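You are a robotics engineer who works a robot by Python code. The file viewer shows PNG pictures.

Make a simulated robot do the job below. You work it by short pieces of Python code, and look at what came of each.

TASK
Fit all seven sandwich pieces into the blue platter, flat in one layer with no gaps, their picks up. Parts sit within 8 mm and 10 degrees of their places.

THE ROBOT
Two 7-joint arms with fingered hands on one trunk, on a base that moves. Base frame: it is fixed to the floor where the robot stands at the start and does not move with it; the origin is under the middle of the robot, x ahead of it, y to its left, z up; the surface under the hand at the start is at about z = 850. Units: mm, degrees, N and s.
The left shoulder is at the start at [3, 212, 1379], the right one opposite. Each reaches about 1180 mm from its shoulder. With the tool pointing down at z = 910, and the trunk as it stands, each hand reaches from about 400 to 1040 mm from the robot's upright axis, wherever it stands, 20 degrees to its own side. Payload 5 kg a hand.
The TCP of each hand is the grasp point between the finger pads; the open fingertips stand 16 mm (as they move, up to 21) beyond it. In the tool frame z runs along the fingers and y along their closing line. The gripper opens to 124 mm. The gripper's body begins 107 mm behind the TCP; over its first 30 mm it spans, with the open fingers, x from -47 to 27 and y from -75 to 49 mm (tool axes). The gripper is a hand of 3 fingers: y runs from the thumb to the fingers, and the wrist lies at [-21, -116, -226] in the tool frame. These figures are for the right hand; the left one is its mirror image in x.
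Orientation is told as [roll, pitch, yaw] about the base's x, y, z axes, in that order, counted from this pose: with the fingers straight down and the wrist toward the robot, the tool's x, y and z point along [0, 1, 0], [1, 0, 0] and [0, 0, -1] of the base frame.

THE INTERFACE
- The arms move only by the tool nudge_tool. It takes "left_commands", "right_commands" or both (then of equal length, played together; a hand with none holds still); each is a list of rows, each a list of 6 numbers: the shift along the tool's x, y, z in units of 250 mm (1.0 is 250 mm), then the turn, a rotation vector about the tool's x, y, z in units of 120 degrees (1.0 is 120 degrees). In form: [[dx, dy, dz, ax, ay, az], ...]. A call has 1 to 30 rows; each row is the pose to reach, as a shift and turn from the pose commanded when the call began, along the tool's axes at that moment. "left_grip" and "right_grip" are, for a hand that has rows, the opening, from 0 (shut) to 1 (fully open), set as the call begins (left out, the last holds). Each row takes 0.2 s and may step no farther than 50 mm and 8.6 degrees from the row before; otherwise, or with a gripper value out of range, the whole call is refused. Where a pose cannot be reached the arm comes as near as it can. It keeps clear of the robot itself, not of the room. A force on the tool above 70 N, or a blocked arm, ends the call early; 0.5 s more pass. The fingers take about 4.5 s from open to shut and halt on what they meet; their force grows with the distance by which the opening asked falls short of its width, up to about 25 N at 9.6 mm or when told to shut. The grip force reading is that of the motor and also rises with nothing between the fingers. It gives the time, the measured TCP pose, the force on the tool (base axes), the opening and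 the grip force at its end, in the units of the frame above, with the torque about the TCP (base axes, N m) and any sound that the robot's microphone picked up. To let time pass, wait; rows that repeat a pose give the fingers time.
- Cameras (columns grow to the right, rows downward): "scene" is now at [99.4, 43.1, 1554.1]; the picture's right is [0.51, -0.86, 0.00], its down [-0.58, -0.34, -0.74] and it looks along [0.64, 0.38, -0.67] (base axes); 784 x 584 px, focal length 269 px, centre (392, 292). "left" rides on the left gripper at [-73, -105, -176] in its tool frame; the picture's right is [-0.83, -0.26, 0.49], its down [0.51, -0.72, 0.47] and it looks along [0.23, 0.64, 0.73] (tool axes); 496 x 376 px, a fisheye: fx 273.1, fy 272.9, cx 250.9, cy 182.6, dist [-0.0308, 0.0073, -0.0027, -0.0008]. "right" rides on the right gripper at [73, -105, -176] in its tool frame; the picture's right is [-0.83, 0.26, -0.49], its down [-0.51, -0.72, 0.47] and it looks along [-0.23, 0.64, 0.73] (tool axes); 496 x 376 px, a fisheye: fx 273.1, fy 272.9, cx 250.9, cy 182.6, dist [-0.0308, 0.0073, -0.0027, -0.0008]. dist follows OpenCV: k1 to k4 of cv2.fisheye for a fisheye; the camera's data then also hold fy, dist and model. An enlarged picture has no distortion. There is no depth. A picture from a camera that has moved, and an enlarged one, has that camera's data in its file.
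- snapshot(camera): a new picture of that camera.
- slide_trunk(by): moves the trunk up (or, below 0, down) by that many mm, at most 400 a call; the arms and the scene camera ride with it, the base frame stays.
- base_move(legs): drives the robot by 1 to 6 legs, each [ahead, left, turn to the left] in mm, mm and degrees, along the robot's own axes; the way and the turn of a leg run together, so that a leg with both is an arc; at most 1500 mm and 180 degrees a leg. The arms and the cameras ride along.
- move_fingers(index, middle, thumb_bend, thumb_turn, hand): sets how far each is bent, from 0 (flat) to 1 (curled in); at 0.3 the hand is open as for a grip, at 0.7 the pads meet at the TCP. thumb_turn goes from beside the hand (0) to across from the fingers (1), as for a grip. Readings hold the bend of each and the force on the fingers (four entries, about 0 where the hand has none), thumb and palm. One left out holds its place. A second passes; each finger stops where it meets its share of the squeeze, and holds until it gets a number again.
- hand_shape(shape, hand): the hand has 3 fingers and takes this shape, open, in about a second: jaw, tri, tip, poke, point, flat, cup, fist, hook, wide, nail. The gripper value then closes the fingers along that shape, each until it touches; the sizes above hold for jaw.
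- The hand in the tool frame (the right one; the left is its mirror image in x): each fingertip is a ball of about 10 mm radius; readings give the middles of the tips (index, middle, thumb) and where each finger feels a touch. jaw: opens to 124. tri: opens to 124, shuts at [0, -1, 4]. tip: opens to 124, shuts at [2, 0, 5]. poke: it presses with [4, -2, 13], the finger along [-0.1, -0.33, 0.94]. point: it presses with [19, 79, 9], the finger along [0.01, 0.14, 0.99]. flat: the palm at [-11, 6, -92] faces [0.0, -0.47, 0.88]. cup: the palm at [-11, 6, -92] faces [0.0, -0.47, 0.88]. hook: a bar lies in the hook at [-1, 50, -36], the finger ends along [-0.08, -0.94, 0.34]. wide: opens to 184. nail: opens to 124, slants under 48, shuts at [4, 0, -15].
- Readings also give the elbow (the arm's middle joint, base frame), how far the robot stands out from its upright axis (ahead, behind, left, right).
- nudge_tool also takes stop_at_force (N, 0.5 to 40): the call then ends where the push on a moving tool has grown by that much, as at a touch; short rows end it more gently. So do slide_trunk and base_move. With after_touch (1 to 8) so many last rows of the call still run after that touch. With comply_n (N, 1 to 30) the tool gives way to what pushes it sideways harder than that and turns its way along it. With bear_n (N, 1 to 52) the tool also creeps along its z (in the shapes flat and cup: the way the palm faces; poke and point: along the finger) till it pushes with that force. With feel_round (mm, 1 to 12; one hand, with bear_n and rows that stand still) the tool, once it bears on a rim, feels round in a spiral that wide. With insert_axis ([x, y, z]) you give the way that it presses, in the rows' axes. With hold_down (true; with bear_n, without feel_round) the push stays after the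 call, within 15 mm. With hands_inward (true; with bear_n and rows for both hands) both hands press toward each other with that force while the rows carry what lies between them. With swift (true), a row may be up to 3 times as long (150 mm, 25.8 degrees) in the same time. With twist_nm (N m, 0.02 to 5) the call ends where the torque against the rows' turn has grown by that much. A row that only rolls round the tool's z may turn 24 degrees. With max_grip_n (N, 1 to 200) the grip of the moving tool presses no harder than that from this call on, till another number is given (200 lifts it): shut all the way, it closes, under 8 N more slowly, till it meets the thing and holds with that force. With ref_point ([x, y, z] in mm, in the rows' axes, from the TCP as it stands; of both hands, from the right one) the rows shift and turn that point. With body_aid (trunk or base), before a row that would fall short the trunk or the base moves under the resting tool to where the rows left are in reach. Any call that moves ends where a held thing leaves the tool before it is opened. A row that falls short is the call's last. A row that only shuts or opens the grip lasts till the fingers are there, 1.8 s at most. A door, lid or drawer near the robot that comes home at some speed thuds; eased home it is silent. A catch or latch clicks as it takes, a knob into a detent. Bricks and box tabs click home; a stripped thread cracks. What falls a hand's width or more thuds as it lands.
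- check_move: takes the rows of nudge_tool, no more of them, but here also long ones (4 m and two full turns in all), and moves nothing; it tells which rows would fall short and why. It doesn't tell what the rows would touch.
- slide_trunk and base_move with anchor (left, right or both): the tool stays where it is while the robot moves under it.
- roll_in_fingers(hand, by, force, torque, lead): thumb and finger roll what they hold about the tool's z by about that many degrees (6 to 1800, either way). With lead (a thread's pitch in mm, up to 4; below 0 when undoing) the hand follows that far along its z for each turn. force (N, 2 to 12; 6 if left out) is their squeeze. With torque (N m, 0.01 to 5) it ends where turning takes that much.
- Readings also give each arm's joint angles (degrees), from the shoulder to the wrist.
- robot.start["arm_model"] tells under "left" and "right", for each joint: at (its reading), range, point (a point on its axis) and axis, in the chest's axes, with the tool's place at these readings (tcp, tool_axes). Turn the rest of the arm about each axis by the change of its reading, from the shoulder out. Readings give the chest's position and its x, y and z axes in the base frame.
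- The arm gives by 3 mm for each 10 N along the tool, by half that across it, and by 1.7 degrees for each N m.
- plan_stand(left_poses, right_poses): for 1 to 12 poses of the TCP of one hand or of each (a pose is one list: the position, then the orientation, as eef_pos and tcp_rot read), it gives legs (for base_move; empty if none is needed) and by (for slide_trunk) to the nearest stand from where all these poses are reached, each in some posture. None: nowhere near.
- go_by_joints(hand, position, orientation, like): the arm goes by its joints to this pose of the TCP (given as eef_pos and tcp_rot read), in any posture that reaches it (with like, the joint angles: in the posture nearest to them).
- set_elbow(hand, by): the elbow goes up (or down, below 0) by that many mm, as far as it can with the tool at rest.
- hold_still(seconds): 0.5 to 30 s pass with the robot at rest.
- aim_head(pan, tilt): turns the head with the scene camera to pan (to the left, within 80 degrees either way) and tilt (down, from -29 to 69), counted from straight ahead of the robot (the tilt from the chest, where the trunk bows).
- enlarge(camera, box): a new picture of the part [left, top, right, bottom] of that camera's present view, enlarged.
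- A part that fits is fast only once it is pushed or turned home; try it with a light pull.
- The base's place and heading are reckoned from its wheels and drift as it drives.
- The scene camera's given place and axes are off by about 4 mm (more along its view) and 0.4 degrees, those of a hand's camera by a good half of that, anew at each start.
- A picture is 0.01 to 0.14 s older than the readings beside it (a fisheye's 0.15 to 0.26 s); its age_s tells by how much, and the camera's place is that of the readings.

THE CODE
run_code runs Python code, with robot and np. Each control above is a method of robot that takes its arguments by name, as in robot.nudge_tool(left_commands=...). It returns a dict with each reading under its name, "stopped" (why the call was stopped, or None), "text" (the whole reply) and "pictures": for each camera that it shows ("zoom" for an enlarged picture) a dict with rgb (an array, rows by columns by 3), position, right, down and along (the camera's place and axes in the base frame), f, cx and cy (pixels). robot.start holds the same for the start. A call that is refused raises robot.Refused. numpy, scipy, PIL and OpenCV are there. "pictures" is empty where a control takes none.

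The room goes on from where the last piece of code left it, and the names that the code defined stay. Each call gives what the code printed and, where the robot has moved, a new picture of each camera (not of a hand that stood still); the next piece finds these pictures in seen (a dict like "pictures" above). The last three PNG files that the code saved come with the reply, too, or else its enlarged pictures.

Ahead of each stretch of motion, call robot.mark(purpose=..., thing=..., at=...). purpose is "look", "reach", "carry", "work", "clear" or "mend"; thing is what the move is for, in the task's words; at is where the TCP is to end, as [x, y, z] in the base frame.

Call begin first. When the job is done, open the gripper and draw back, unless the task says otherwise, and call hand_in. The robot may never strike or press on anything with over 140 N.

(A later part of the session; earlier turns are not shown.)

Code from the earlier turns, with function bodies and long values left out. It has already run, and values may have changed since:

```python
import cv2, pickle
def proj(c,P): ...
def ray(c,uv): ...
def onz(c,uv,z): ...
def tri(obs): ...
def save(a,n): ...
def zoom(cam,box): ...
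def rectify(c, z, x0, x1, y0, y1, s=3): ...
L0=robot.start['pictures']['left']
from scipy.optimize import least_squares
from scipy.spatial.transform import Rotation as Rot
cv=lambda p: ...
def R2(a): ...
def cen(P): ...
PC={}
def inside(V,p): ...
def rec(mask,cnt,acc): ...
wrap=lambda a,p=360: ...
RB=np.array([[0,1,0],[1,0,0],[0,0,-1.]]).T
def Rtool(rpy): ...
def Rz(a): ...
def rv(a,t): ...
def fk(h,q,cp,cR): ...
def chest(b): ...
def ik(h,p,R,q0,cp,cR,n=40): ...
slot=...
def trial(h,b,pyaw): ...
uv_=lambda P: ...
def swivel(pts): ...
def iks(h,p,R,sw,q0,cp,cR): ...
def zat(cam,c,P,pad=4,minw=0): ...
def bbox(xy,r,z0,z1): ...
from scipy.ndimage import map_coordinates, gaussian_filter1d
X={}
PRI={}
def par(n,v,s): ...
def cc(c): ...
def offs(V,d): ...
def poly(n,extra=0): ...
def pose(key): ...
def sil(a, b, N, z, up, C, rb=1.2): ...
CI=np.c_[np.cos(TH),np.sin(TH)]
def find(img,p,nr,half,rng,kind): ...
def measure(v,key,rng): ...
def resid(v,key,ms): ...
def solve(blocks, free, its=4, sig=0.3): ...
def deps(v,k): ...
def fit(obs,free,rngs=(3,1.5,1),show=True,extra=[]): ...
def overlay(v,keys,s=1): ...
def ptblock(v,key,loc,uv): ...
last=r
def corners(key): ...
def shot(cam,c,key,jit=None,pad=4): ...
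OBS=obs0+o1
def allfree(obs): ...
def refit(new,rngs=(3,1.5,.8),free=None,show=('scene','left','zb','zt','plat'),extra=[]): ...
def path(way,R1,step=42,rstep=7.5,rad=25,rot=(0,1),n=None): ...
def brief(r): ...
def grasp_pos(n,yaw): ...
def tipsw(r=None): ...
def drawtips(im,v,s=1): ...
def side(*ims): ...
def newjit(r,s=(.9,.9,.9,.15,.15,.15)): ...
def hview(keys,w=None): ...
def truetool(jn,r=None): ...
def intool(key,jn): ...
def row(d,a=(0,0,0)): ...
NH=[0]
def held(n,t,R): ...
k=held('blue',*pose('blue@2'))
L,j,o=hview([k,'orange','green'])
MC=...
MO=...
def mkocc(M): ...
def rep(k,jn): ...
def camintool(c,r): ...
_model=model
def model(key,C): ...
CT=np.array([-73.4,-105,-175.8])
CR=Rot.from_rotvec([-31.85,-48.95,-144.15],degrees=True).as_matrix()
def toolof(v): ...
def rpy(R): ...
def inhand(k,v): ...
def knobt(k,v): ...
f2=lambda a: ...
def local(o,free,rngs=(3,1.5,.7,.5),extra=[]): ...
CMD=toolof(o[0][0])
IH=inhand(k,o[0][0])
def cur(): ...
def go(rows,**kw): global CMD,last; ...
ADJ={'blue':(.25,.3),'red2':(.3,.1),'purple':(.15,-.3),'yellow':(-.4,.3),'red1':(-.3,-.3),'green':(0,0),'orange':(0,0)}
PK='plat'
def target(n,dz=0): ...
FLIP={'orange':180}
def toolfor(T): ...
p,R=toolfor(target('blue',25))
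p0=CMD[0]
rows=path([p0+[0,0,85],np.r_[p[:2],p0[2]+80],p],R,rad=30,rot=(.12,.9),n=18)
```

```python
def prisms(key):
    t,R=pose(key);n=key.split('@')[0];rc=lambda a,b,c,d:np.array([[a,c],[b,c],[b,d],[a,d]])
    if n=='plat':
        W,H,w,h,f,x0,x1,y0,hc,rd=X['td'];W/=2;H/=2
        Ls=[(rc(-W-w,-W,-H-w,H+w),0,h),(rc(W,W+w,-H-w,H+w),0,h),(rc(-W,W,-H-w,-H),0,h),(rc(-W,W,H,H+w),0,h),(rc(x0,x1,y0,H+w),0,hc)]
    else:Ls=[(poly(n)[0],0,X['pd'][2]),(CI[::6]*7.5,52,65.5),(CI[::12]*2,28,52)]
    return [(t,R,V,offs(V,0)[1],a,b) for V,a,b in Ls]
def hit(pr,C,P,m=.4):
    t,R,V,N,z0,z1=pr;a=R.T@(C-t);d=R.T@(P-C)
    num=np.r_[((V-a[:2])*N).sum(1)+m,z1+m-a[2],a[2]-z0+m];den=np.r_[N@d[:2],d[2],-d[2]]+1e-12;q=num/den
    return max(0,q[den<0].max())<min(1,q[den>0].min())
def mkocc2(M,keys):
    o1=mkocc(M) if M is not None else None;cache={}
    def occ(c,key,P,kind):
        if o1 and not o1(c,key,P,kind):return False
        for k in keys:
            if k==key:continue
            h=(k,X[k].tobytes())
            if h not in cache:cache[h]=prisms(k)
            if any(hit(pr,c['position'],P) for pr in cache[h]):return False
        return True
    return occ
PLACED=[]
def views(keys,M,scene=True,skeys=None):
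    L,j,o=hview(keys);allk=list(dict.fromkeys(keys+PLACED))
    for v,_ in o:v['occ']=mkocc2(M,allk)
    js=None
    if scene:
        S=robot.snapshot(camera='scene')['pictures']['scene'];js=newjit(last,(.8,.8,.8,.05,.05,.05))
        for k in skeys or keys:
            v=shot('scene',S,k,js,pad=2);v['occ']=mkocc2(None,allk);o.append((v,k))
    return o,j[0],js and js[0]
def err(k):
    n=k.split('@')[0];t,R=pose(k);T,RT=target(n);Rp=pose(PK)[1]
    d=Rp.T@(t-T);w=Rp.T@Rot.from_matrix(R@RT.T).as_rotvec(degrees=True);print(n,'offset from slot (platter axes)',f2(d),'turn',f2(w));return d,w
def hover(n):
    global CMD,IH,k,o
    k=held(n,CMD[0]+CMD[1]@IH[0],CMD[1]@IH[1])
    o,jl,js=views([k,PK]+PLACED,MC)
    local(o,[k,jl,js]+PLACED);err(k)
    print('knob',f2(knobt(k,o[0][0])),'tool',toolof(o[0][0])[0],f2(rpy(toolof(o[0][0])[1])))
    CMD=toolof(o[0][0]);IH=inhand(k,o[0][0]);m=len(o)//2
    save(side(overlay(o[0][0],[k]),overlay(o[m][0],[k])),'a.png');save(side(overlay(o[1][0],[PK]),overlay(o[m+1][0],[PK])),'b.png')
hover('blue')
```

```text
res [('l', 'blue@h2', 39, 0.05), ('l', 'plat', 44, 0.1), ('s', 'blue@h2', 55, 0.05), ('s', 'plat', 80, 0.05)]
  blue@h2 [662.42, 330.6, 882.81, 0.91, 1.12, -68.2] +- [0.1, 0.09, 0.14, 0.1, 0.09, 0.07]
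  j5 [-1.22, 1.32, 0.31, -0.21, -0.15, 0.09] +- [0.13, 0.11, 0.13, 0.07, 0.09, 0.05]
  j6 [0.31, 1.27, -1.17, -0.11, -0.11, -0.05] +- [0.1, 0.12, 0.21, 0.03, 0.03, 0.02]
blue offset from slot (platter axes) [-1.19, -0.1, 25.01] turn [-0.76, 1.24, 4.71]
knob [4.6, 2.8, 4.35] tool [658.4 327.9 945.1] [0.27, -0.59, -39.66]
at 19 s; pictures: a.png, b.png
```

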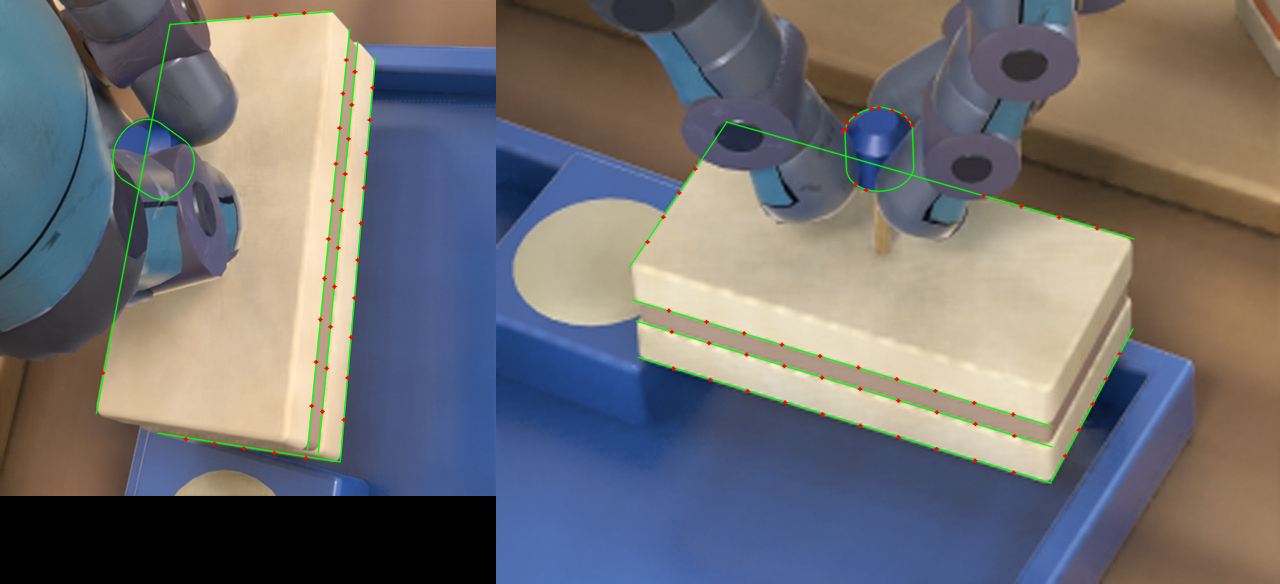

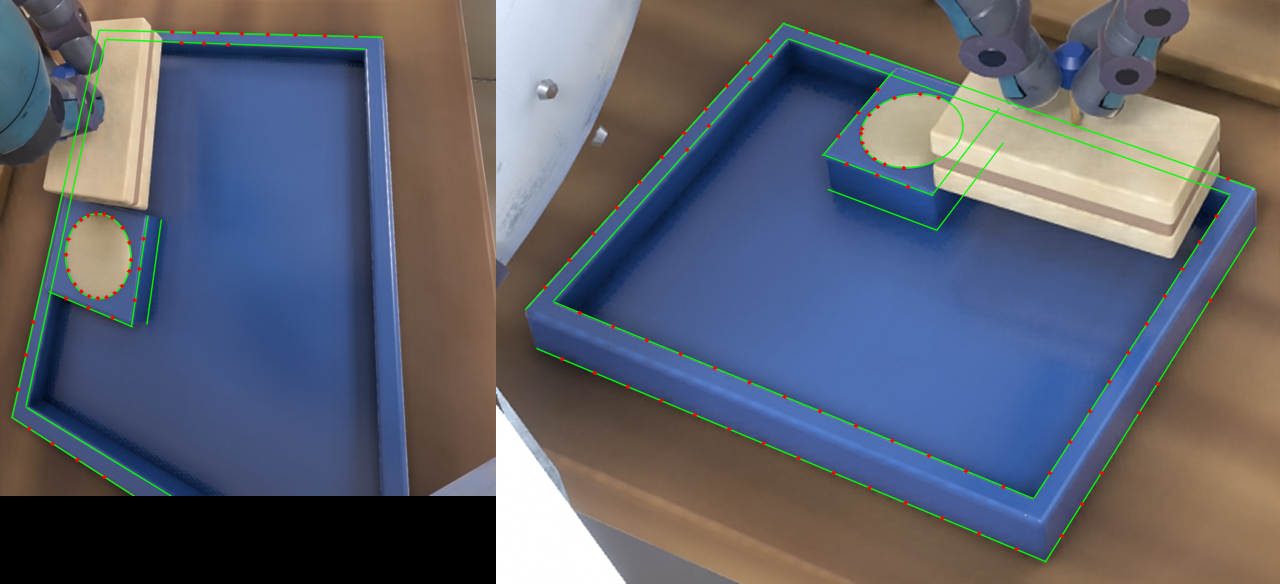

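```python
def local(o,free,rngs=(4,3,2,1.2,.7,.5),extra=[]):
    for rg in rngs:
        bl=list(extra)
        for v,k in o:
            v.setdefault('ms',{})[k]=measure(v,k,rg);bl.append((lambda v=v,k=k,s=max(.1,rg/4):resid(v,k,v['ms'][k]),deps(v,k)))
        sg=max(.1,rg/4);old={k:PRI[k] for k in free}
        for k in free:PRI[k]=(old[k][0],old[k][1]*sg/.1)
        m,n,sd=solve(bl,free,4,sg);PRI.update(old)
    print('res',[(v['cam'][0],k,len(v['ms'][k]),round(float(np.median(np.abs(resid(v,k,v['ms'][k])))),2) if v['ms'][k] else None) for v,k in o])
    for k in free:print(' ',k,f2(X[k]),'+-',f2(sd[k]))
local(o,[k,'j5','j6']);err(k)
print('knob',f2(knobt(k,o[0][0])),'tool',toolof(o[0][0])[0],f2(rpy(toolof(o[0][0])[1])))
v=o[1][0];print([(m[0],round(float(r),2)) for m,r in zip(v['ms'][PK],resid(v,PK,v['ms'][PK])) if m[0][0]!='knob'])
save(overlay(o[1][0],[PK],2),'b.png')
```

```text
res [('l', 'blue@h2', 39, 0.05), ('l', 'plat', 44, 0.1), ('s', 'blue@h2', 55, 0.06), ('s', 'plat', 84, 0.05)]
  blue@h2 [662.58, 330.82, 882.53, 0.96, 1.13, -68.15] +- [0.12, 0.12, 0.18, 0.12, 0.11, 0.09]
  j5 [-1.19, 1.47, 0.37, -0.27, -0.17, 0.09] +- [0.16, 0.13, 0.15, 0.08, 0.12, 0.06]
  j6 [0.35, 1.36, -1.28, -0.11, -0.13, -0.05] +- [0.12, 0.15, 0.25, 0.04, 0.04, 0.03]
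blue offset from slot (platter axes) [-1.35, 0.12, 24.73] turn [-0.74, 1.28, 4.76]
knob [4.7, 2.89, 4.68] tool [658.4 328.1 945.1] [0.24, -0.65, -39.66]
[(('cc', 0), 0.21), (('cc', 0), 0.24), (('cc', 0), 0.25), (('ot', 1), 0.06), (('ot', 1), 0.05), (('ot', 1), 0.02), (('ot', 1), 0.08), (('ot', 1), 0.02), (('ot', 1), 0.02), (('ot', 1), 0.03), (('ot', 1), -0.01), (('ic', 1), 0.17), (('ic', 1), 0.1), (('ic', 1), 0.19), (('ot', 2), -0.09), (('ot', 2), -0.07), (('ot', 2), -0.01), (('ot', 3), -0.05), (('ot', 3), -0.1), (('ot', 3), -0.08), (('ot', 3), -0.01), (('ct', 3), 0.07), (('ct', 3), 0.12), (('ct', 3), 0.13)]
at 19 s; pictures: b.png
```

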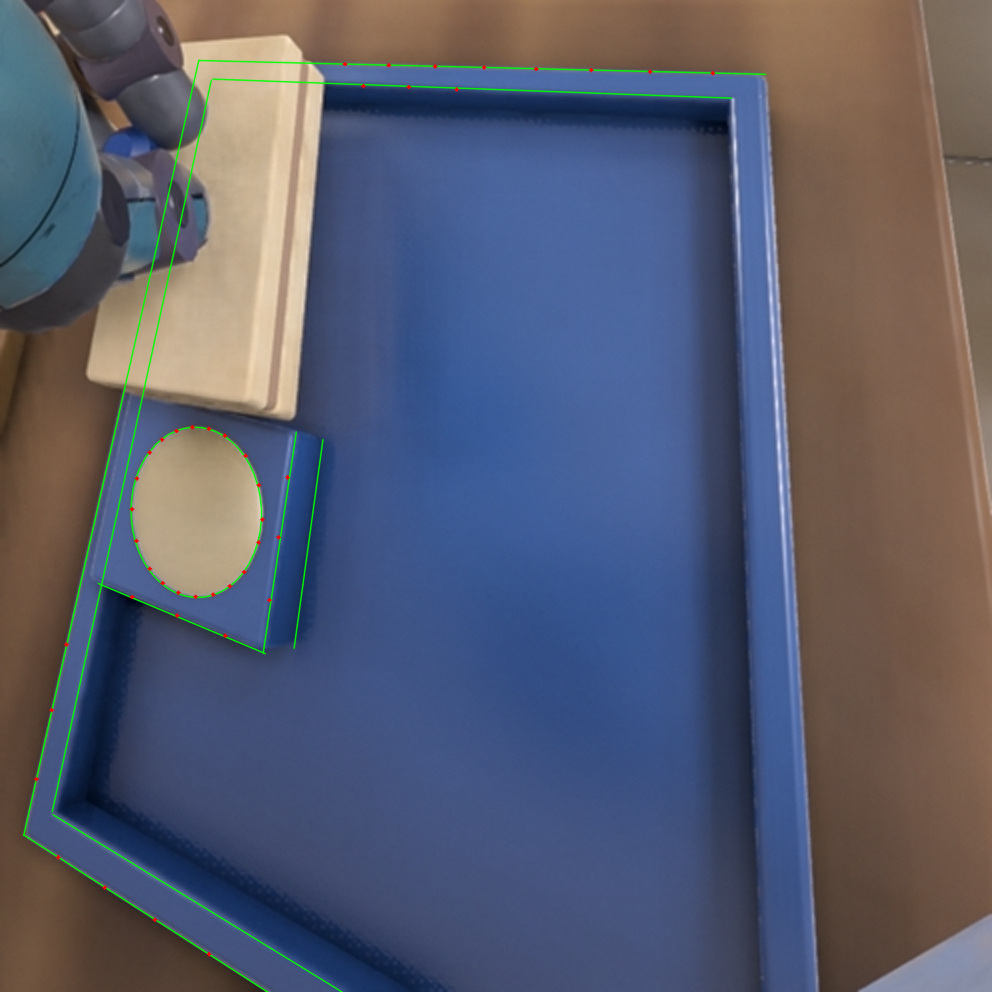

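```python
def model(key,C):
    L,K=_model(key,C);n=key.split('@')[0]
    if n!='plat':
        V,N=poly(n)
        for i in range(len(V)):
            s=(C[:2]-V[i])@N[i]/C[2];L['top',i]=L['top',i][:2]+(s<0,);L['bot',i]=L['bot',i][:2]+(s>=0,)
    else:
        for i in range(4):
            L['ot',i]=L['ot',i][:2]+(not L['ob',i][2],);L['it',i]=L['it',i][:2]+(not L['ic',i][2],)
    return L,K
local(o,[k,'j5','j6'],(1.2,.7,.5));err(k)
CMD=toolof(o[0][0]);IH=inhand(k,o[0][0])
HOV=[o]
p,R=toolfor(target('blue',21))
go(path([p],R,rstep=3))
hover('blue')
```

```text
res [('l', 'blue@h2', 37, 0.04), ('l', 'plat', 61, 0.06), ('s', 'blue@h2', 55, 0.06), ('s', 'plat', 84, 0.05)]
  blue@h2 [663.05, 331.4, 881.65, 0.91, 1.14, -68.15] +- [0.1, 0.11, 0.19, 0.12, 0.11, 0.09]
  j5 [-1.07, 1.86, 0.5, -0.45, -0.19, 0.06] +- [0.14, 0.11, 0.12, 0.06, 0.11, 0.03]
  j6 [0.45, 1.47, -1.53, -0.08, -0.13, -0.05] +- [0.12, 0.14, 0.25, 0.04, 0.04, 0.03]
blue offset from slot (platter axes) [-1.76, 0.74, 23.84] turn [-0.77, 1.24, 4.76]
t 19.5 stop None pos [657.5, 325.0, 940.9] rot [0.2, -1.8, -44.5] F [0.3, -1.0, 0.1] w 3.5 g 8.0 ff [4.7, 5.7, 0.0, 0.0, 7.4, 0.0]
  tips [[-9.0, 9.4, 5.2], [14.8, 9.2, 5.7], [-0.1, -14.7, 2.8]] q [-0.1, 32.2, 40.3, 105.2, 66.7, -95.8, -52.6] elbow uv [278.6 201.8 985.9] chest [138.3, -200.9, 1380.3]
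   ['left_touch: [[-2.9, 4.8, 4.0], [8.3, 4.3, 4.9], [1.3, -6.2, 4.3]]', "left joints allow a turn about the tool's z of: [150.0, -310.0]"]
  aim [657.  328.1 942.4] [0.14, -2.25, -44.45]
res [('l', 'blue@h3', 39, 0.04), ('l', 'plat', 53, 0.08), ('s', 'blue@h3', 67, 0.05), ('s', 'plat', 86, 0.05)]
  blue@h3 [661.43, 329.4, 880.0, 0.08, 0.03, -72.92] +- [0.09, 0.07, 0.12, 0.1, 0.11, 0.08]
  j7 [0.3, 3.9, 0.47, -0.12, -0.18, 0.16] +- [0.14, 0.12, 0.11, 0.08, 0.12, 0.04]
  j8 [0.29, 1.19, -1.15, -0.13, -0.13, -0.05] +- [0.11, 0.13, 0.22, 0.04, 0.04, 0.03]
blue offset from slot (platter axes) [-0.33, -1.4, 22.2] turn [-0.01, 0.09, -0.0]
knob [4.28, 2.18, 3.27] tool [656.8 327.8 941.2] [0.23, -1.9, -44.3]
at 19 s; pictures: scene, left, a.png, b.png
```

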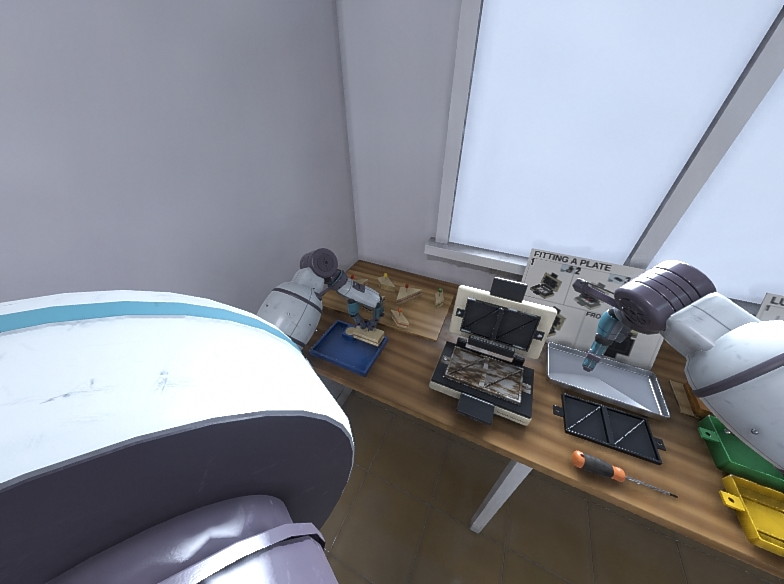

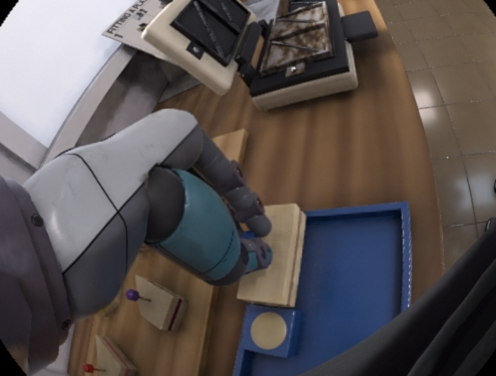

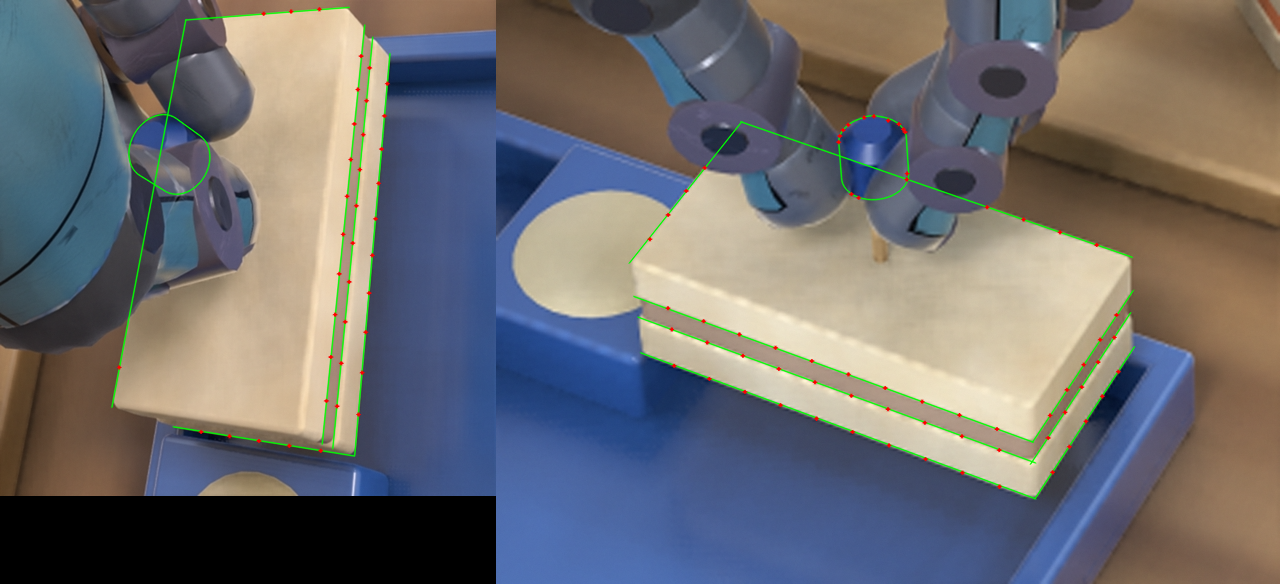

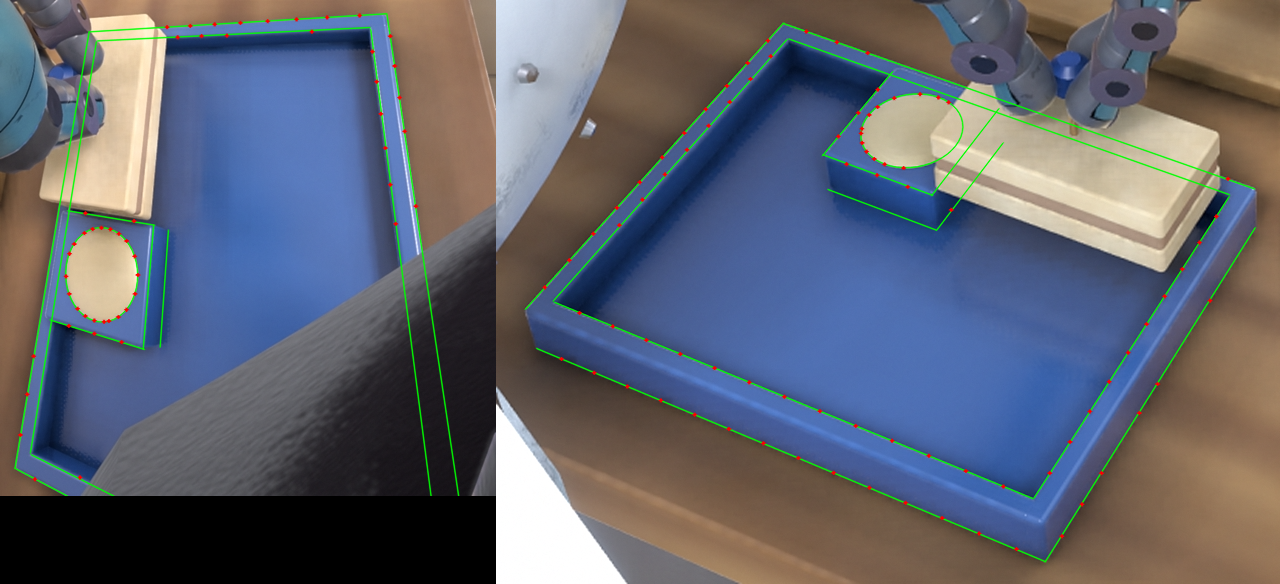

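```python
def convtest(a,b):
    # a fine, b coarse
    s=a['f']/b['f'];A=cv2.GaussianBlur(a['rgb'].astype(np.float32).mean(2),(0,0),s*.8);B=b['rgb'].astype(np.float32).mean(2)
    u,v=np.meshgrid(np.arange(40,A.shape[1]-40,2),np.arange(60,A.shape[0]-60,2))
    def f(p):
        ub=(u-a['cx'])/s+b['cx']+p[0];vb=(v-a['cy'])/s+b['cy']+p[1];m=((v-a['cy'])/s+b['cy']>3)&((u-a['cx'])/s+b['cx']>3)&((u-a['cx'])/s+b['cx']<B.shape[1]-3)
        return ((map_coordinates(B,[vb,ub],order=3)*p[2]+p[3]-A[v,u])*m).ravel()
    r=least_squares(f,[0.01,0.01,1,0.1],diff_step=None,jac=lambda p:np.array([(f(p+.02*e)-f(p-.02*e))/.04 for e in np.eye(4)]).T);print(s,f2(r.x),'=> centre offset',f2(r.x[:2]/(1-1/s)))
convtest(o[0][0],o[1][0]);convtest(o[2][0],o[3][0]);convtest(HOV[0][0][0],HOV[0][1][0])
```

```text
2.171299155857525 [-0.04, -0.09, 0.88, -0.18] => centre offset [-0.08, -0.16]
1.726058710298364 [0.36, -0.17, 0.97, 5.03] => centre offset [0.86, -0.4]
2.3441973133670997 [0.04, -0.06, 1.06, 4.4] => centre offset [0.08, -0.1]
at 19 s; pictures: none, as the robot has not moved
```

```python
HOV.append(o)
def cross(o):
    vs=[];[vs.append(v) for v,_ in o if not any(v is w for w in vs)];ks=list(dict.fromkeys(k for _,k in o));return [(v,k) for v in vs for k in ks]
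def same(k1,v1,k2,v2,w=10):
    def f():
        a=inhand(k1,v1);b=inhand(k2,v2);return np.tile(np.r_[a[0]-b[0],Rot.from_matrix(a[1]@b[1].T).as_rotvec(degrees=True)]*.3,w*100)
    return f,[k1,k2,v1['jit'],v2['jit']]
EX=[same('blue@h2',HOV[0][0][0],'blue@h3',HOV[1][0][0])]
for kk in('blue@h2','blue@h3'):PRI[kk]=(X[kk].copy(),PRI[kk][1])
refit(cross(HOV[0])+cross(HOV[1]),(1,.6,.5),show=('scene','left','zb','zt','td','pd','kd'),extra=EX)
err('blue@h2');err('blue@h3');print(f2(knobt('blue@h3',o[0][0])))
for v,kk in OBS:
    if kk=='blue@h1':print(f2(knobt(kk,v)))
import collections
st=collections.defaultdict(list)
for v,kk in cross(o):
    for m,r in zip(v['ms'][kk],resid(v,kk,v['ms'][kk])):st[v['cam'],round(v['f']),kk,m[0] if m[0][0]!='knob' else 'knob'].append(r)
for kk,r in st.items():print(kk,len(r),f2(np.median(r)))
```

```text
res [('l', 'blue@h2', 39, 0.03), ('l', 'plat', 9, 0.2), ('l', 'blue@h2', 39, 0.04), ('l', 'plat', 74, 0.12), ('s', 'blue@h2', 55, 0.07), ('s', 'plat', 21, 0.05), ('s', 'blue@h2', 56, 0.09), ('s', 'plat', 85, 0.04), ('l', 'blue@h3', 39, 0.04), ('l', 'plat', 10, 0.12), ('l', 'blue@h3', 39, 0.05), ('l', 'plat', 60, 0.04), ('s', 'blue@h3', 67, 0.06), ('s', 'plat', 22, 0.05), ('s', 'blue@h3', 66, 0.05), ('s', 'plat', 86, 0.06)]
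  scene [ 1.2  -0.63  3.17  0.05  0.24  0.2 ] +- [1.04 1.09 1.33 0.03 0.06 0.04]
  left [-2.62  0.59 -2.92  0.09  0.09  0.25] +- [0.82 0.82 1.09 0.04 0.04 0.05]
  zb [864.93] +- [1.26]
  zt [851.74] +- [1.27]
  td [192.08 144.39   7.74  21.31   6.34 -47.86  -0.18  23.39  25.07  18.94] +- [0.25 0.19 0.06 0.14 0.43 0.11 0.1  0.15 0.16 0.04]
  pd [47.86  1.02 28.4  10.86 17.19  0.8 ] +- [0.08 0.04 0.08 0.08 0.05 0.05]
  kd [ 6.81 52.37 62.44 65.49  3.89] +- [0.02 0.09 0.11 0.19 0.22]
  blue@h2 [660.71 329.47 883.39   1.18   1.18 -68.22] +- [0.62 0.62 1.26 0.13 0.13 0.11]
  plat [601.39 360.39 -72.98] +- [0.62 0.61 0.07]
  blue@h3 [659.99 328.13 880.12   0.05   0.07 -73.  ] +- [0.62 0.62 1.26 0.12 0.13 0.11]
  j5 [-0.53 -0.87 -0.04  0.08  0.05  0.14] +- [0.53 0.54 0.3  0.08 0.11 0.05]
  j6 [ 0.03  0.75 -0.41 -0.06 -0.05 -0.01] +- [0.17 0.23 0.33 0.04 0.04 0.04]
  j7 [ 0.49  1.91  0.76 -0.09 -0.11  0.08] +- [0.57 0.58 0.29 0.09 0.11 0.06]
  j8 [ 0.12  0.59 -0.57 -0.03 -0.02 -0.01] +- [0.17 0.22 0.31 0.04 0.04 0.04]
blue offset from slot (platter axes) [-1.18, -0.48, 25.31] turn [-0.72, 1.51, 4.77]
blue offset from slot (platter axes) [-0.11, -1.56, 22.04] turn [-0.05, 0.07, -0.02]
[3.71, 0.51, 3.4]
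[3.5, -0.43, 3.5]
('left', 1055, 'blue@h3', ('bot', 0)) 10 -0.04
('left', 1055, 'blue@h3', ('sh', 0)) 10 0.02
('left', 1055, 'blue@h3', ('sl', 0)) 10 -0.07
('left', 1055, 'blue@h3', ('top', 1)) 3 -0.01
('left', 1055, 'blue@h3', ('top', 2)) 1 -0.13
('left', 1055, 'blue@h3', ('bot', 3)) 5 -0.14
('left', 1055, 'plat', ('ot', 1)) 2 0.12
('left', 1055, 'plat', ('ic', 1)) 2 0.2
('left', 1055, 'plat', ('ct', 1)) 1 -0.08
('left', 1055, 'plat', 'knob') 5 0.1
('left', 486, 'blue@h3', ('bot', 0)) 10 -0.03
('left', 486, 'blue@h3', ('sh', 0)) 10 0.05
('left', 486, 'blue@h3', ('sl', 0)) 10 0.03
('left', 486, 'blue@h3', ('top', 1)) 3 -0.15
('left', 486, 'blue@h3', ('top', 2)) 1 -0.19
('left', 486, 'blue@h3', ('bot', 3)) 5 -0.13
('left', 486, 'plat', ('ot', 0)) 6 -0.05
('left', 486, 'plat', ('it', 0)) 6 -0.14
('left', 486, 'plat', ('cc', 0)) 1 -0.16
('left', 486, 'plat', ('cb', 0)) 1 -0.22
('left', 486, 'plat', ('ot', 1)) 8 0.0
('left', 486, 'plat', ('ic', 1)) 7 0.04
('left', 486, 'plat', ('ct', 1)) 2 -0.1
('left', 486, 'plat', ('ot', 2)) 3 -0.11
('left', 486, 'plat', ('ot', 3)) 1 -0.05
('left', 486, 'plat', ('ic', 3)) 2 0.02
('left', 486, 'plat', ('ct', 3)) 3 -0.04
('left', 486, 'plat', 'knob') 20 0.01
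('scene', 4304, 'blue@h3', ('bot', 0)) 10 -0.08
('scene', 4304, 'blue@h3', ('sh', 0)) 10 0.02
('scene', 4304, 'blue@h3', ('sl', 0)) 10 -0.09
('scene', 4304, 'blue@h3', ('bot', 1)) 5 0.02
('scene', 4304, 'blue@h3', ('sh', 1)) 5 0.1
('scene', 4304, 'blue@h3', ('sl', 1)) 5 0.04
('scene', 4304, 'blue@h3', ('top', 2)) 4 0.06
('scene', 4304, 'blue@h3', ('top', 3)) 4 -0.11
('scene', 4304, 'blue@h3', 'knob') 14 0.02
('scene', 4304, 'plat', ('cc', 0)) 2 -0.15
('scene', 4304, 'plat', ('it', 1)) 4 -0.05
('scene', 4304, 'plat', ('ot', 2)) 2 0.1
('scene', 4304, 'plat', ('ct', 3)) 1 0.02
('scene', 4304, 'plat', 'knob') 13 0.04
('scene', 2494, 'blue@h3', ('bot', 0)) 10 -0.03
('scene', 2494, 'blue@h3', ('sh', 0)) 10 0.11
('scene', 2494, 'blue@h3', ('sl', 0)) 10 0.0
('scene', 2494, 'blue@h3', ('bot', 1)) 5 -0.04
('scene', 2494, 'blue@h3', ('sh', 1)) 5 -0.0
('scene', 2494, 'blue@h3', ('sl', 1)) 5 -0.03
('scene', 2494, 'blue@h3', ('top', 2)) 4 -0.11
('scene', 2494, 'blue@h3', ('top', 3)) 4 -0.1
('scene', 2494, 'blue@h3', 'knob') 13 0.05
('scene', 2494, 'plat', ('ob', 0)) 14 0.05
('scene', 2494, 'plat', ('it', 0)) 13 0.01
('scene', 2494, 'plat', ('cc', 0)) 3 -0.05
('scene', 2494, 'plat', ('ob', 1)) 6 -0.19
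('scene', 2494, 'plat', ('it', 1)) 10 -0.09
('scene', 2494, 'plat', ('cb', 1)) 1 0.13
('scene', 2494, 'plat', ('ot', 2)) 4 -0.03
('scene', 2494, 'plat', ('ot', 3)) 11 -0.17
('scene', 2494, 'plat', ('ic', 3)) 8 0.22
('scene', 2494, 'plat', ('ct', 3)) 3 -0.03
('scene', 2494, 'plat', 'knob') 13 0.02
at 19 s; pictures: none, as the robot has not moved
```

```python
ADJ={'blue':(.1,.1),'red2':(.15,.1),'purple':(.1,-.15),'yellow':(-.2,.1),'red1':(-.15,-.15),'green':(0,0),'orange':(0,0)}
CMD=toolof(o[0][0]);IH=inhand(k,o[0][0])
def rel(poses):
    p0,R0=CMD;return [row(R0.T@(p-p0),Rot.from_matrix(R0.T@R).as_rotvec(degrees=True)) for p,R in poses]
go(rel([toolfor(target('blue',z)) for z in(21.5,19,15,11,7,4,2,.5,-.3)]),stop_at_force=3)
hover('blue')
```

```text
t 21.8 stop stopped in row 9 (left hand): the force on the tool changed by as much as was asked; the commanded pose now lies on the row's line, as far along as the tool got pos [657.6, 327.4, 919.6] rot [0.3, -1.7, -44.5] F [0.4, -0.8, -0.4] w 3.5 g 7.7 ff [4.8, 5.8, 0.0, 0.0, 7.8, 0.1]
  tips [[-9.0, 9.4, 5.2], [14.8, 9.2, 5.7], [-0.1, -14.7, 2.8]] q [-0.6, 31.5, 39.6, 103.6, 66.1, -94.1, -54.4] elbow uv [270.7 204.3 979. ] chest [138.3, -201.0, 1380.3]
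   ['left_touch: [[-2.9, 5.1, 4.1], [8.5, 5.5, 4.9], [2.1, -6.2, 2.8]]', "left joints allow a turn about the tool's z of: [150.0, -300.0]", "stopped in row 9 (left hand): the force on the tool changed by as much as was asked; the commanded pose now lies on the row's line, as far along as the tool got"]
  aim [658.2 326.3 919.1] [0.21, -1.92, -44.37]
res [('l', 'blue@h4', 34, 0.03), ('l', 'plat', 62, 0.03), ('s', 'blue@h4', 59, 0.04), ('s', 'plat', 89, 0.04)]
  blue@h4 [660.56, 328.92, 859.39, -0.27, 0.03, -73.04] +- [0.07, 0.07, 0.12, 0.12, 0.11, 0.08]
  j9 [0.39, -0.02, 0.66, -0.12, 0.08, -0.02] +- [0.1, 0.08, 0.09, 0.06, 0.11, 0.03]
  j10 [0.05, 0.79, -0.55, -0.09, -0.1, -0.04] +- [0.11, 0.14, 0.22, 0.04, 0.04, 0.02]
blue offset from slot (platter axes) [-0.55, -0.58, 1.31] turn [-0.11, -0.25, -0.06]
knob [3.6, 0.05, 2.67] tool [658.  326.7 920.1] [0.11, -1.71, -44.37]
at 22 s; pictures: scene, left, a.png, b.png
```

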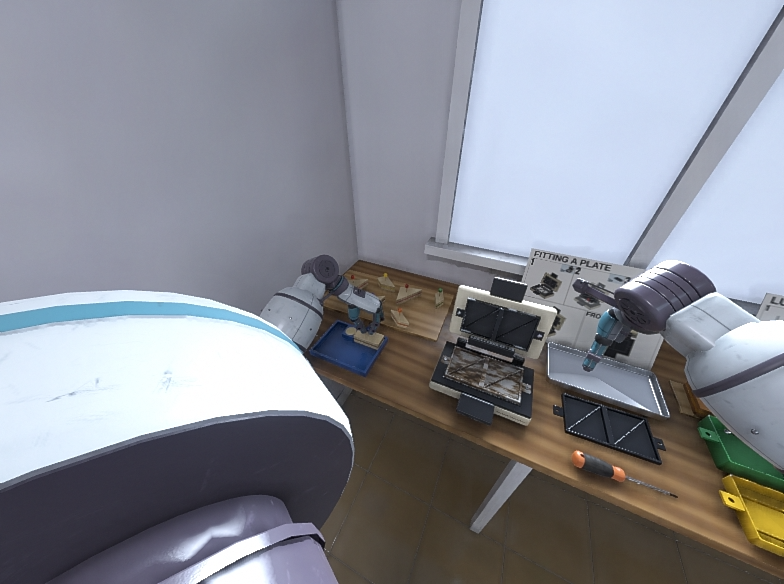

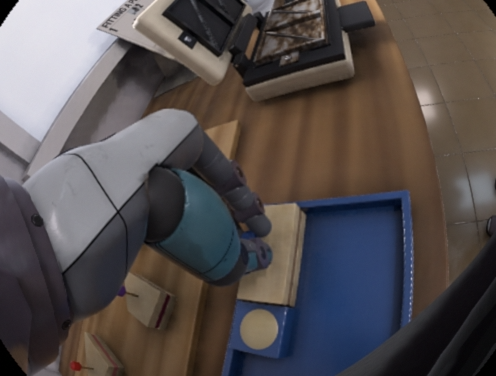

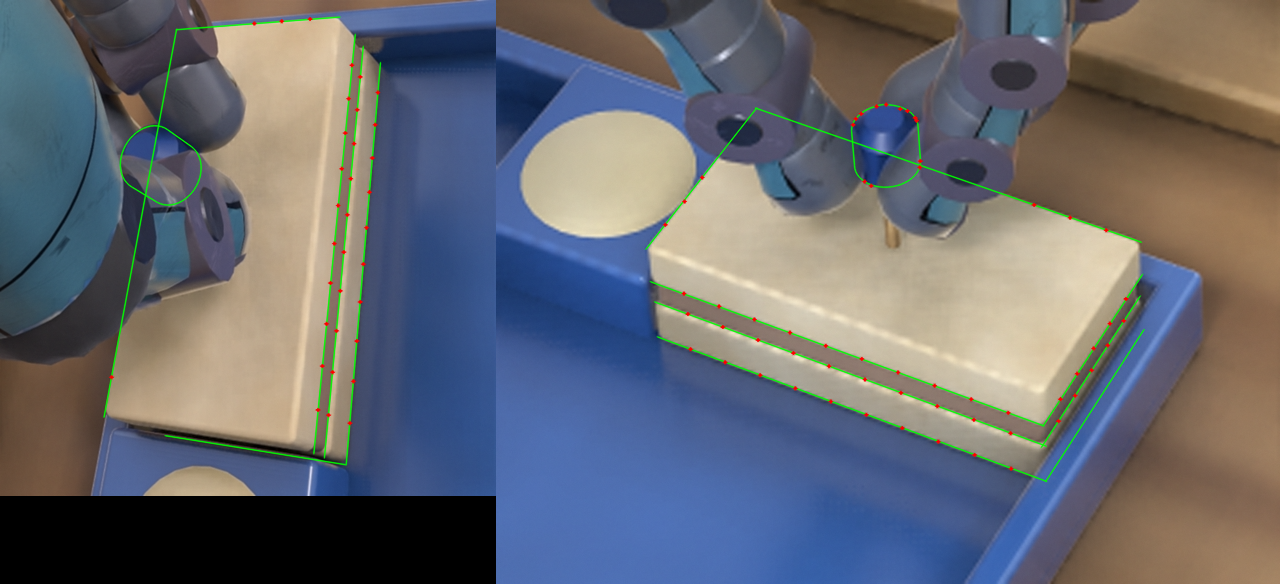

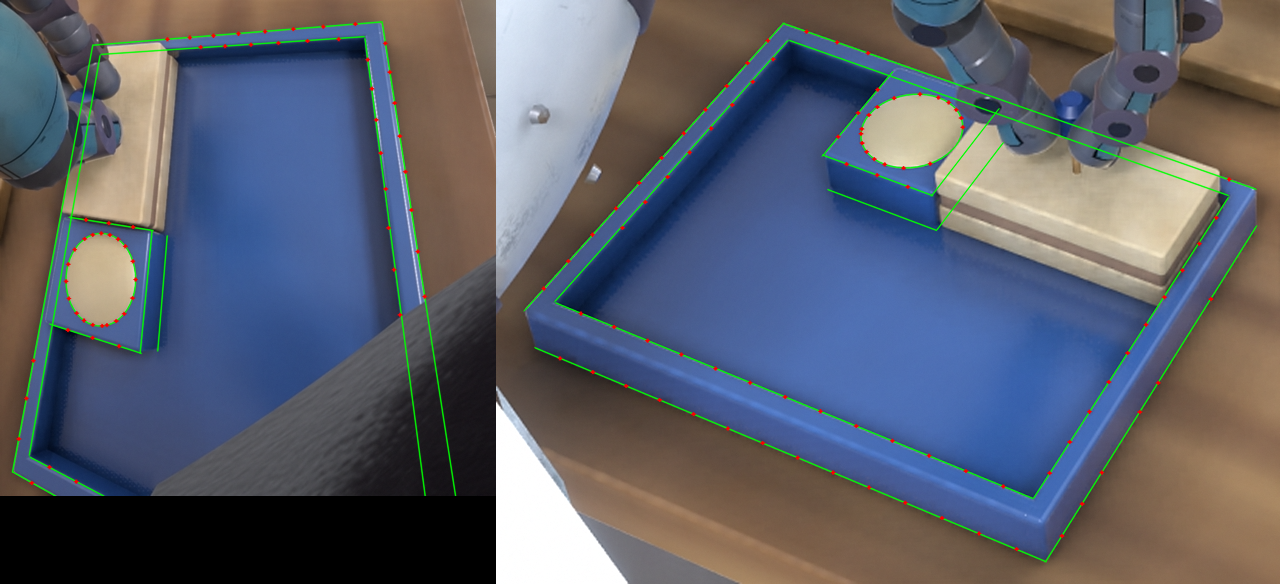

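```python
CUR={n:n for n in PC}
def recheck(names):
    S=robot.snapshot(camera='scene')['pictures']['scene'];js=newjit(last,(.5,.5,.5,.04,.04,.04));oo=[]
    for n in names:
        NH[0]+=1;kk='%s@b%d'%(n,NH[0]);par(kk,X[CUR[n]],[3,3,3]);oo.append((shot('scene',S,kk,js,2),kk))
    v=shot('scene',S,PK,js,2);v['occ']=mkocc2(None,PLACED+[k]);oo.append((v,PK))
    local(oo,[js[0]]+[kk for _,kk in oo[:-1]],(3,1.5,.7))
    for n,(v,kk) in zip(names,oo):print(n,'moved',f2(X[kk]-X[CUR[n]]))
def release(n,grip=.3):
    t,R=pose(k);kk=n+'@in';par(kk,[*t[:2],X[k][5]],[2,2,3]);PLACED.append(kk)
    p=CMD[0]+[0,0,30];robot.mark(purpose='clear',thing=NAME[n],at=p.tolist())
    go([row([0,0,0])]*3+rel([(CMD[0]+[0,0,z],CMD[1]) for z in(5,17,30)]),left_grip=grip)
NAME={'blue':'rectangular sandwich piece (blue pick)','red2':'triangular sandwich piece (red pick)','red1':'second triangular sandwich piece (red pick)','purple':'trapezoid sandwich piece (purple pick)','yellow':'trapezoid sandwich piece (yellow pick)','green':'slanted sandwich piece (green pick)','orange':'slanted sandwich piece (orange pick)'}
KN=np.array([3.5,0,4.3])
def approach(n,yaw):
    g=grasp_pos(CUR[n],yaw);p0=CMD[0];d=g-p0;d[2]=0;d/=np.linalg.norm(d)
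    rows=path([np.r_[(p0+d*40)[:2],985],np.r_[(g-d*25)[:2],985],g+[0,0,25]],Rtool([0,0,yaw]),n=12)
    c=robot.check_move(left_commands=rows)['text'];assert c.startswith('every row'),c
    robot.mark(purpose='reach',thing=NAME[n],at=g.tolist());go(rows)
def look_pick(n,others):
    global CMD,o,k
    NH[0]+=1;k='%s@b%d'%(n,NH[0]);par(k,X[CUR[n]],[3,3,3] if others else [.01,.01,.2])
    o,jl,_=views([k]+[CUR[m] for m in others],MO,scene=False)
    local(o,[k,jl]);print('moved',f2(X[k]-X[CUR[n]]));CUR[n]=k
    print('aim was',CMD[0]);CMD=toolof(o[0][0]);print('knob',f2(knobt(k,o[0][0])),'tool',CMD[0],f2(rpy(CMD[1])))
    save(side(*[overlay(v,[kk]) for v,kk in o]),'a.png')
recheck(['red2','orange','green','yellow'])
release('blue');approach('red2',72)
look_pick('red2',[])
```

```text
res [('s', 'red2@b5', 80, 0.03), ('s', 'orange@b6', 62, 0.02), ('s', 'green@b7', 46, 0.03), ('s', 'yellow@b8', 69, 0.04), ('s', 'plat', 92, 0.03)]
  j11 [0.09, 0.79, -0.66, -0.03, -0.08, -0.03] +- [0.12, 0.17, 0.26, 0.04, 0.04, 0.03]
  red2@b5 [923.72, 381.76, -150.47] +- [0.19, 0.22, 0.07]
  orange@b6 [796.47, 309.51, 110.84] +- [0.12, 0.15, 0.09]
  green@b7 [988.92, 267.86, -6.22] +- [0.28, 0.24, 0.13]
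  yellow@b8 [923.41, 497.14, -114.75] +- [0.21, 0.27, 0.1]
red2 moved [-0.12, 0.31, 0.01]
orange moved [-0.2, 0.4, -0.07]
green moved [0.0, 0.38, -0.06]
yellow moved [-0.15, 0.11, -0.04]
t 24.7 stop None pos [656.7, 326.7, 949.7] rot [0.4, -1.8, -44.9] F [-0.1, -0.2, 0.0] w 36.8 g 0.1 ff [0.1, 0.0, 0.1, 0.1, 0.0, 0.0]
  tips [[-9.3, 27.4, 4.7], [15.8, 28.0, 4.9], [0.1, -29.6, 4.4]] q [0.0, 33.2, 40.2, 105.4, 67.6, -96.2, -52.1] elbow uv [285.3 215.4 991.4] chest [138.2, -201.0, 1380.3]
   ["left joints allow a turn about the tool's z of: [150.0, -310.0]"]
  aim [658.  326.7 950.1] [0.11, -1.71, -44.37]
t 29.9 stop None pos [926.7, 378.6, 955.2] rot [-0.3, -0.3, 71.7] F [-0.7, 0.6, -0.3] w 36.8 g 0.0 ff [0.0, 0.0, 0.0, 0.0, 0.0, 0.0]
  tips [[-9.3, 27.4, 4.7], [15.8, 28.0, 4.9], [0.1, -29.6, 4.4]] q [39.2, 20.5, 19.9, 78.0, -23.2, -91.1, 47.4] elbow uv [ 496.6   -3.3 1024.6] chest [138.1, -201.0, 1380.5]
   ["left joints allow a turn about the tool's z of: [160.0, -90.0]"]
  aim [927.2 380.4 952.2] [0.0, 0.0, 72.0]
res [('l', 'red2@b9', 40, 0.02)]
  red2@b9 [923.85, 381.45, -150.52] +- [0.01, 0.01, 0.16]
  j12 [-0.76, -0.26, 0.35, 0.13, -0.02, 0.02] +- [0.11, 0.22, 0.29, 0.09, 0.1, 0.15]
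moved [0.0, 0.0, -0.04]
aim was [927.2 380.4 952.2]
knob [3.87, 1.58, 31.53] tool [926.8 378.7 954.5] [-0.4, -0.22, 71.66]
at 30 s; pictures: scene, left, a.png
```

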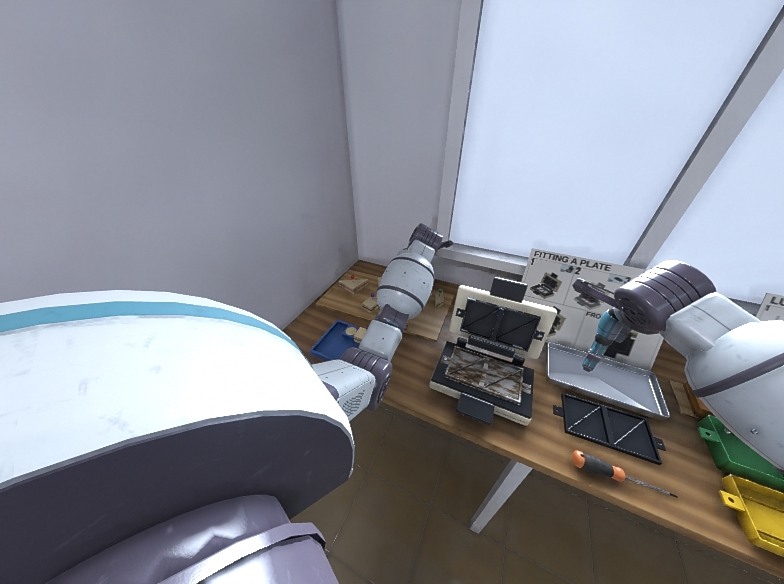

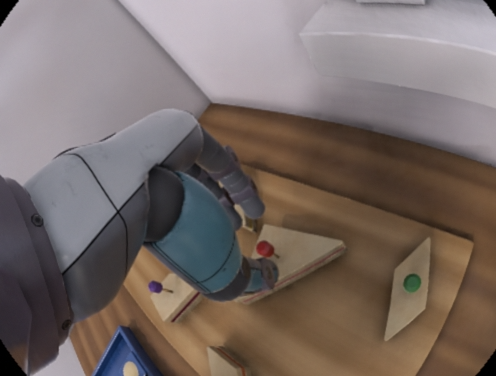

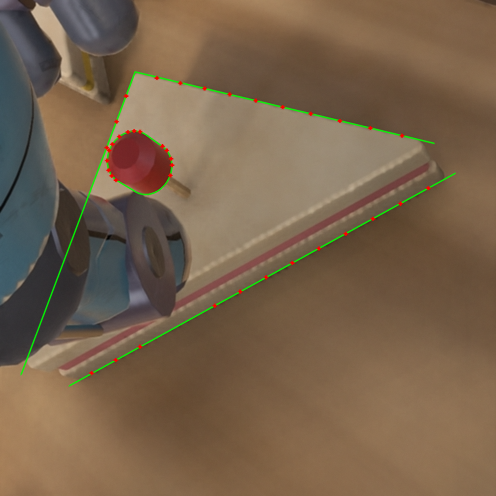

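```python
def grab(n,yaw):
    global k,o,IH,CMD
    g=grasp_pos(CUR[n],yaw);go(path([g],Rtool([0,0,yaw]),n=3))
    go([row([0,0,0])]*9,left_grip=0,max_grip_n=8)
    k=held(n,*pose(CUR[n]));PRI[k]=(X[k].copy(),np.array([1.5,1.5,.3,1.5,1.5,8]))
    o,jl,_=views([k],MC,scene=False);local(o,[k,jl])
    IH=inhand(k,o[0][0]);print('knob',f2(knobt(k,o[0][0])),'turned',f2(X[k][5]-X[CUR[n]][2]));save(overlay(o[0][0],[k]),'a.png')
grab('red2',72)
```

```text
t 30.9 stop None pos [927.5, 380.3, 927.7] rot [0.0, 0.3, 72.1] F [0.0, 0.3, -0.3] w 36.8 g 0.2 ff [0.0, 0.1, 0.0, 0.1, 0.0, 0.0]
  tips [[-9.3, 27.4, 4.7], [15.8, 28.0, 4.9], [0.1, -29.6, 4.4]] q [38.7, 20.1, 20.2, 75.5, -23.4, -88.9, 48.7] elbow uv [ 496.3   -2.9 1018.2] chest [138.1, -200.9, 1380.5]
   ["left joints allow a turn about the tool's z of: [150.0, -80.0]"]
  aim [927.2 380.4 927.2] [0.0, 0.0, 72.0]
t 34.4 stop None pos [927.2, 380.3, 927.4] rot [0.0, 0.3, 72.1] F [0.1, -0.2, -0.5] w 2.3 g 4.9 ff [2.5, 2.2, 0.0, 0.0, 4.5, 0.0]
  tips [[-9.4, 9.9, 5.1], [15.9, 9.2, 5.0], [-0.3, -14.3, 4.0]] q [38.7, 20.1, 20.2, 75.6, -23.4, -88.9, 48.7] elbow uv [ 492.9   -5.2 1017.4] chest [138.0, -200.9, 1380.5]
   ['left_mean force: [0.02, -0.06, 0.14]', 'left_touch: [[-3.0, 5.1, 4.6], [8.7, 5.4, 5.2], [1.0, -5.1, 3.7]]', 'right_mean force: [0.06, -0.13, 0.04]', "left joints allow a turn about the tool's z of: [150.0, -80.0]"]
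  aim [927.2 380.4 927.2] [0.0, 0.0, 72.0]
res [('l', 'red2@h10', 51, 0.01)]
  red2@h10 [923.73, 381.47, 864.94, -0.34, -0.22, -147.93] +- [0.99, 0.99, 0.36, 0.33, 0.6, 0.3]
  j13 [0.04, -0.01, -0.15, 0.0, 0.0, -0.0] +- [0.97, 0.97, 0.6, 0.19, 0.19, 0.19]
knob [3.47, 0.97, 4.48] turned 2.6
at 34 s; pictures: scene, left, a.png
```

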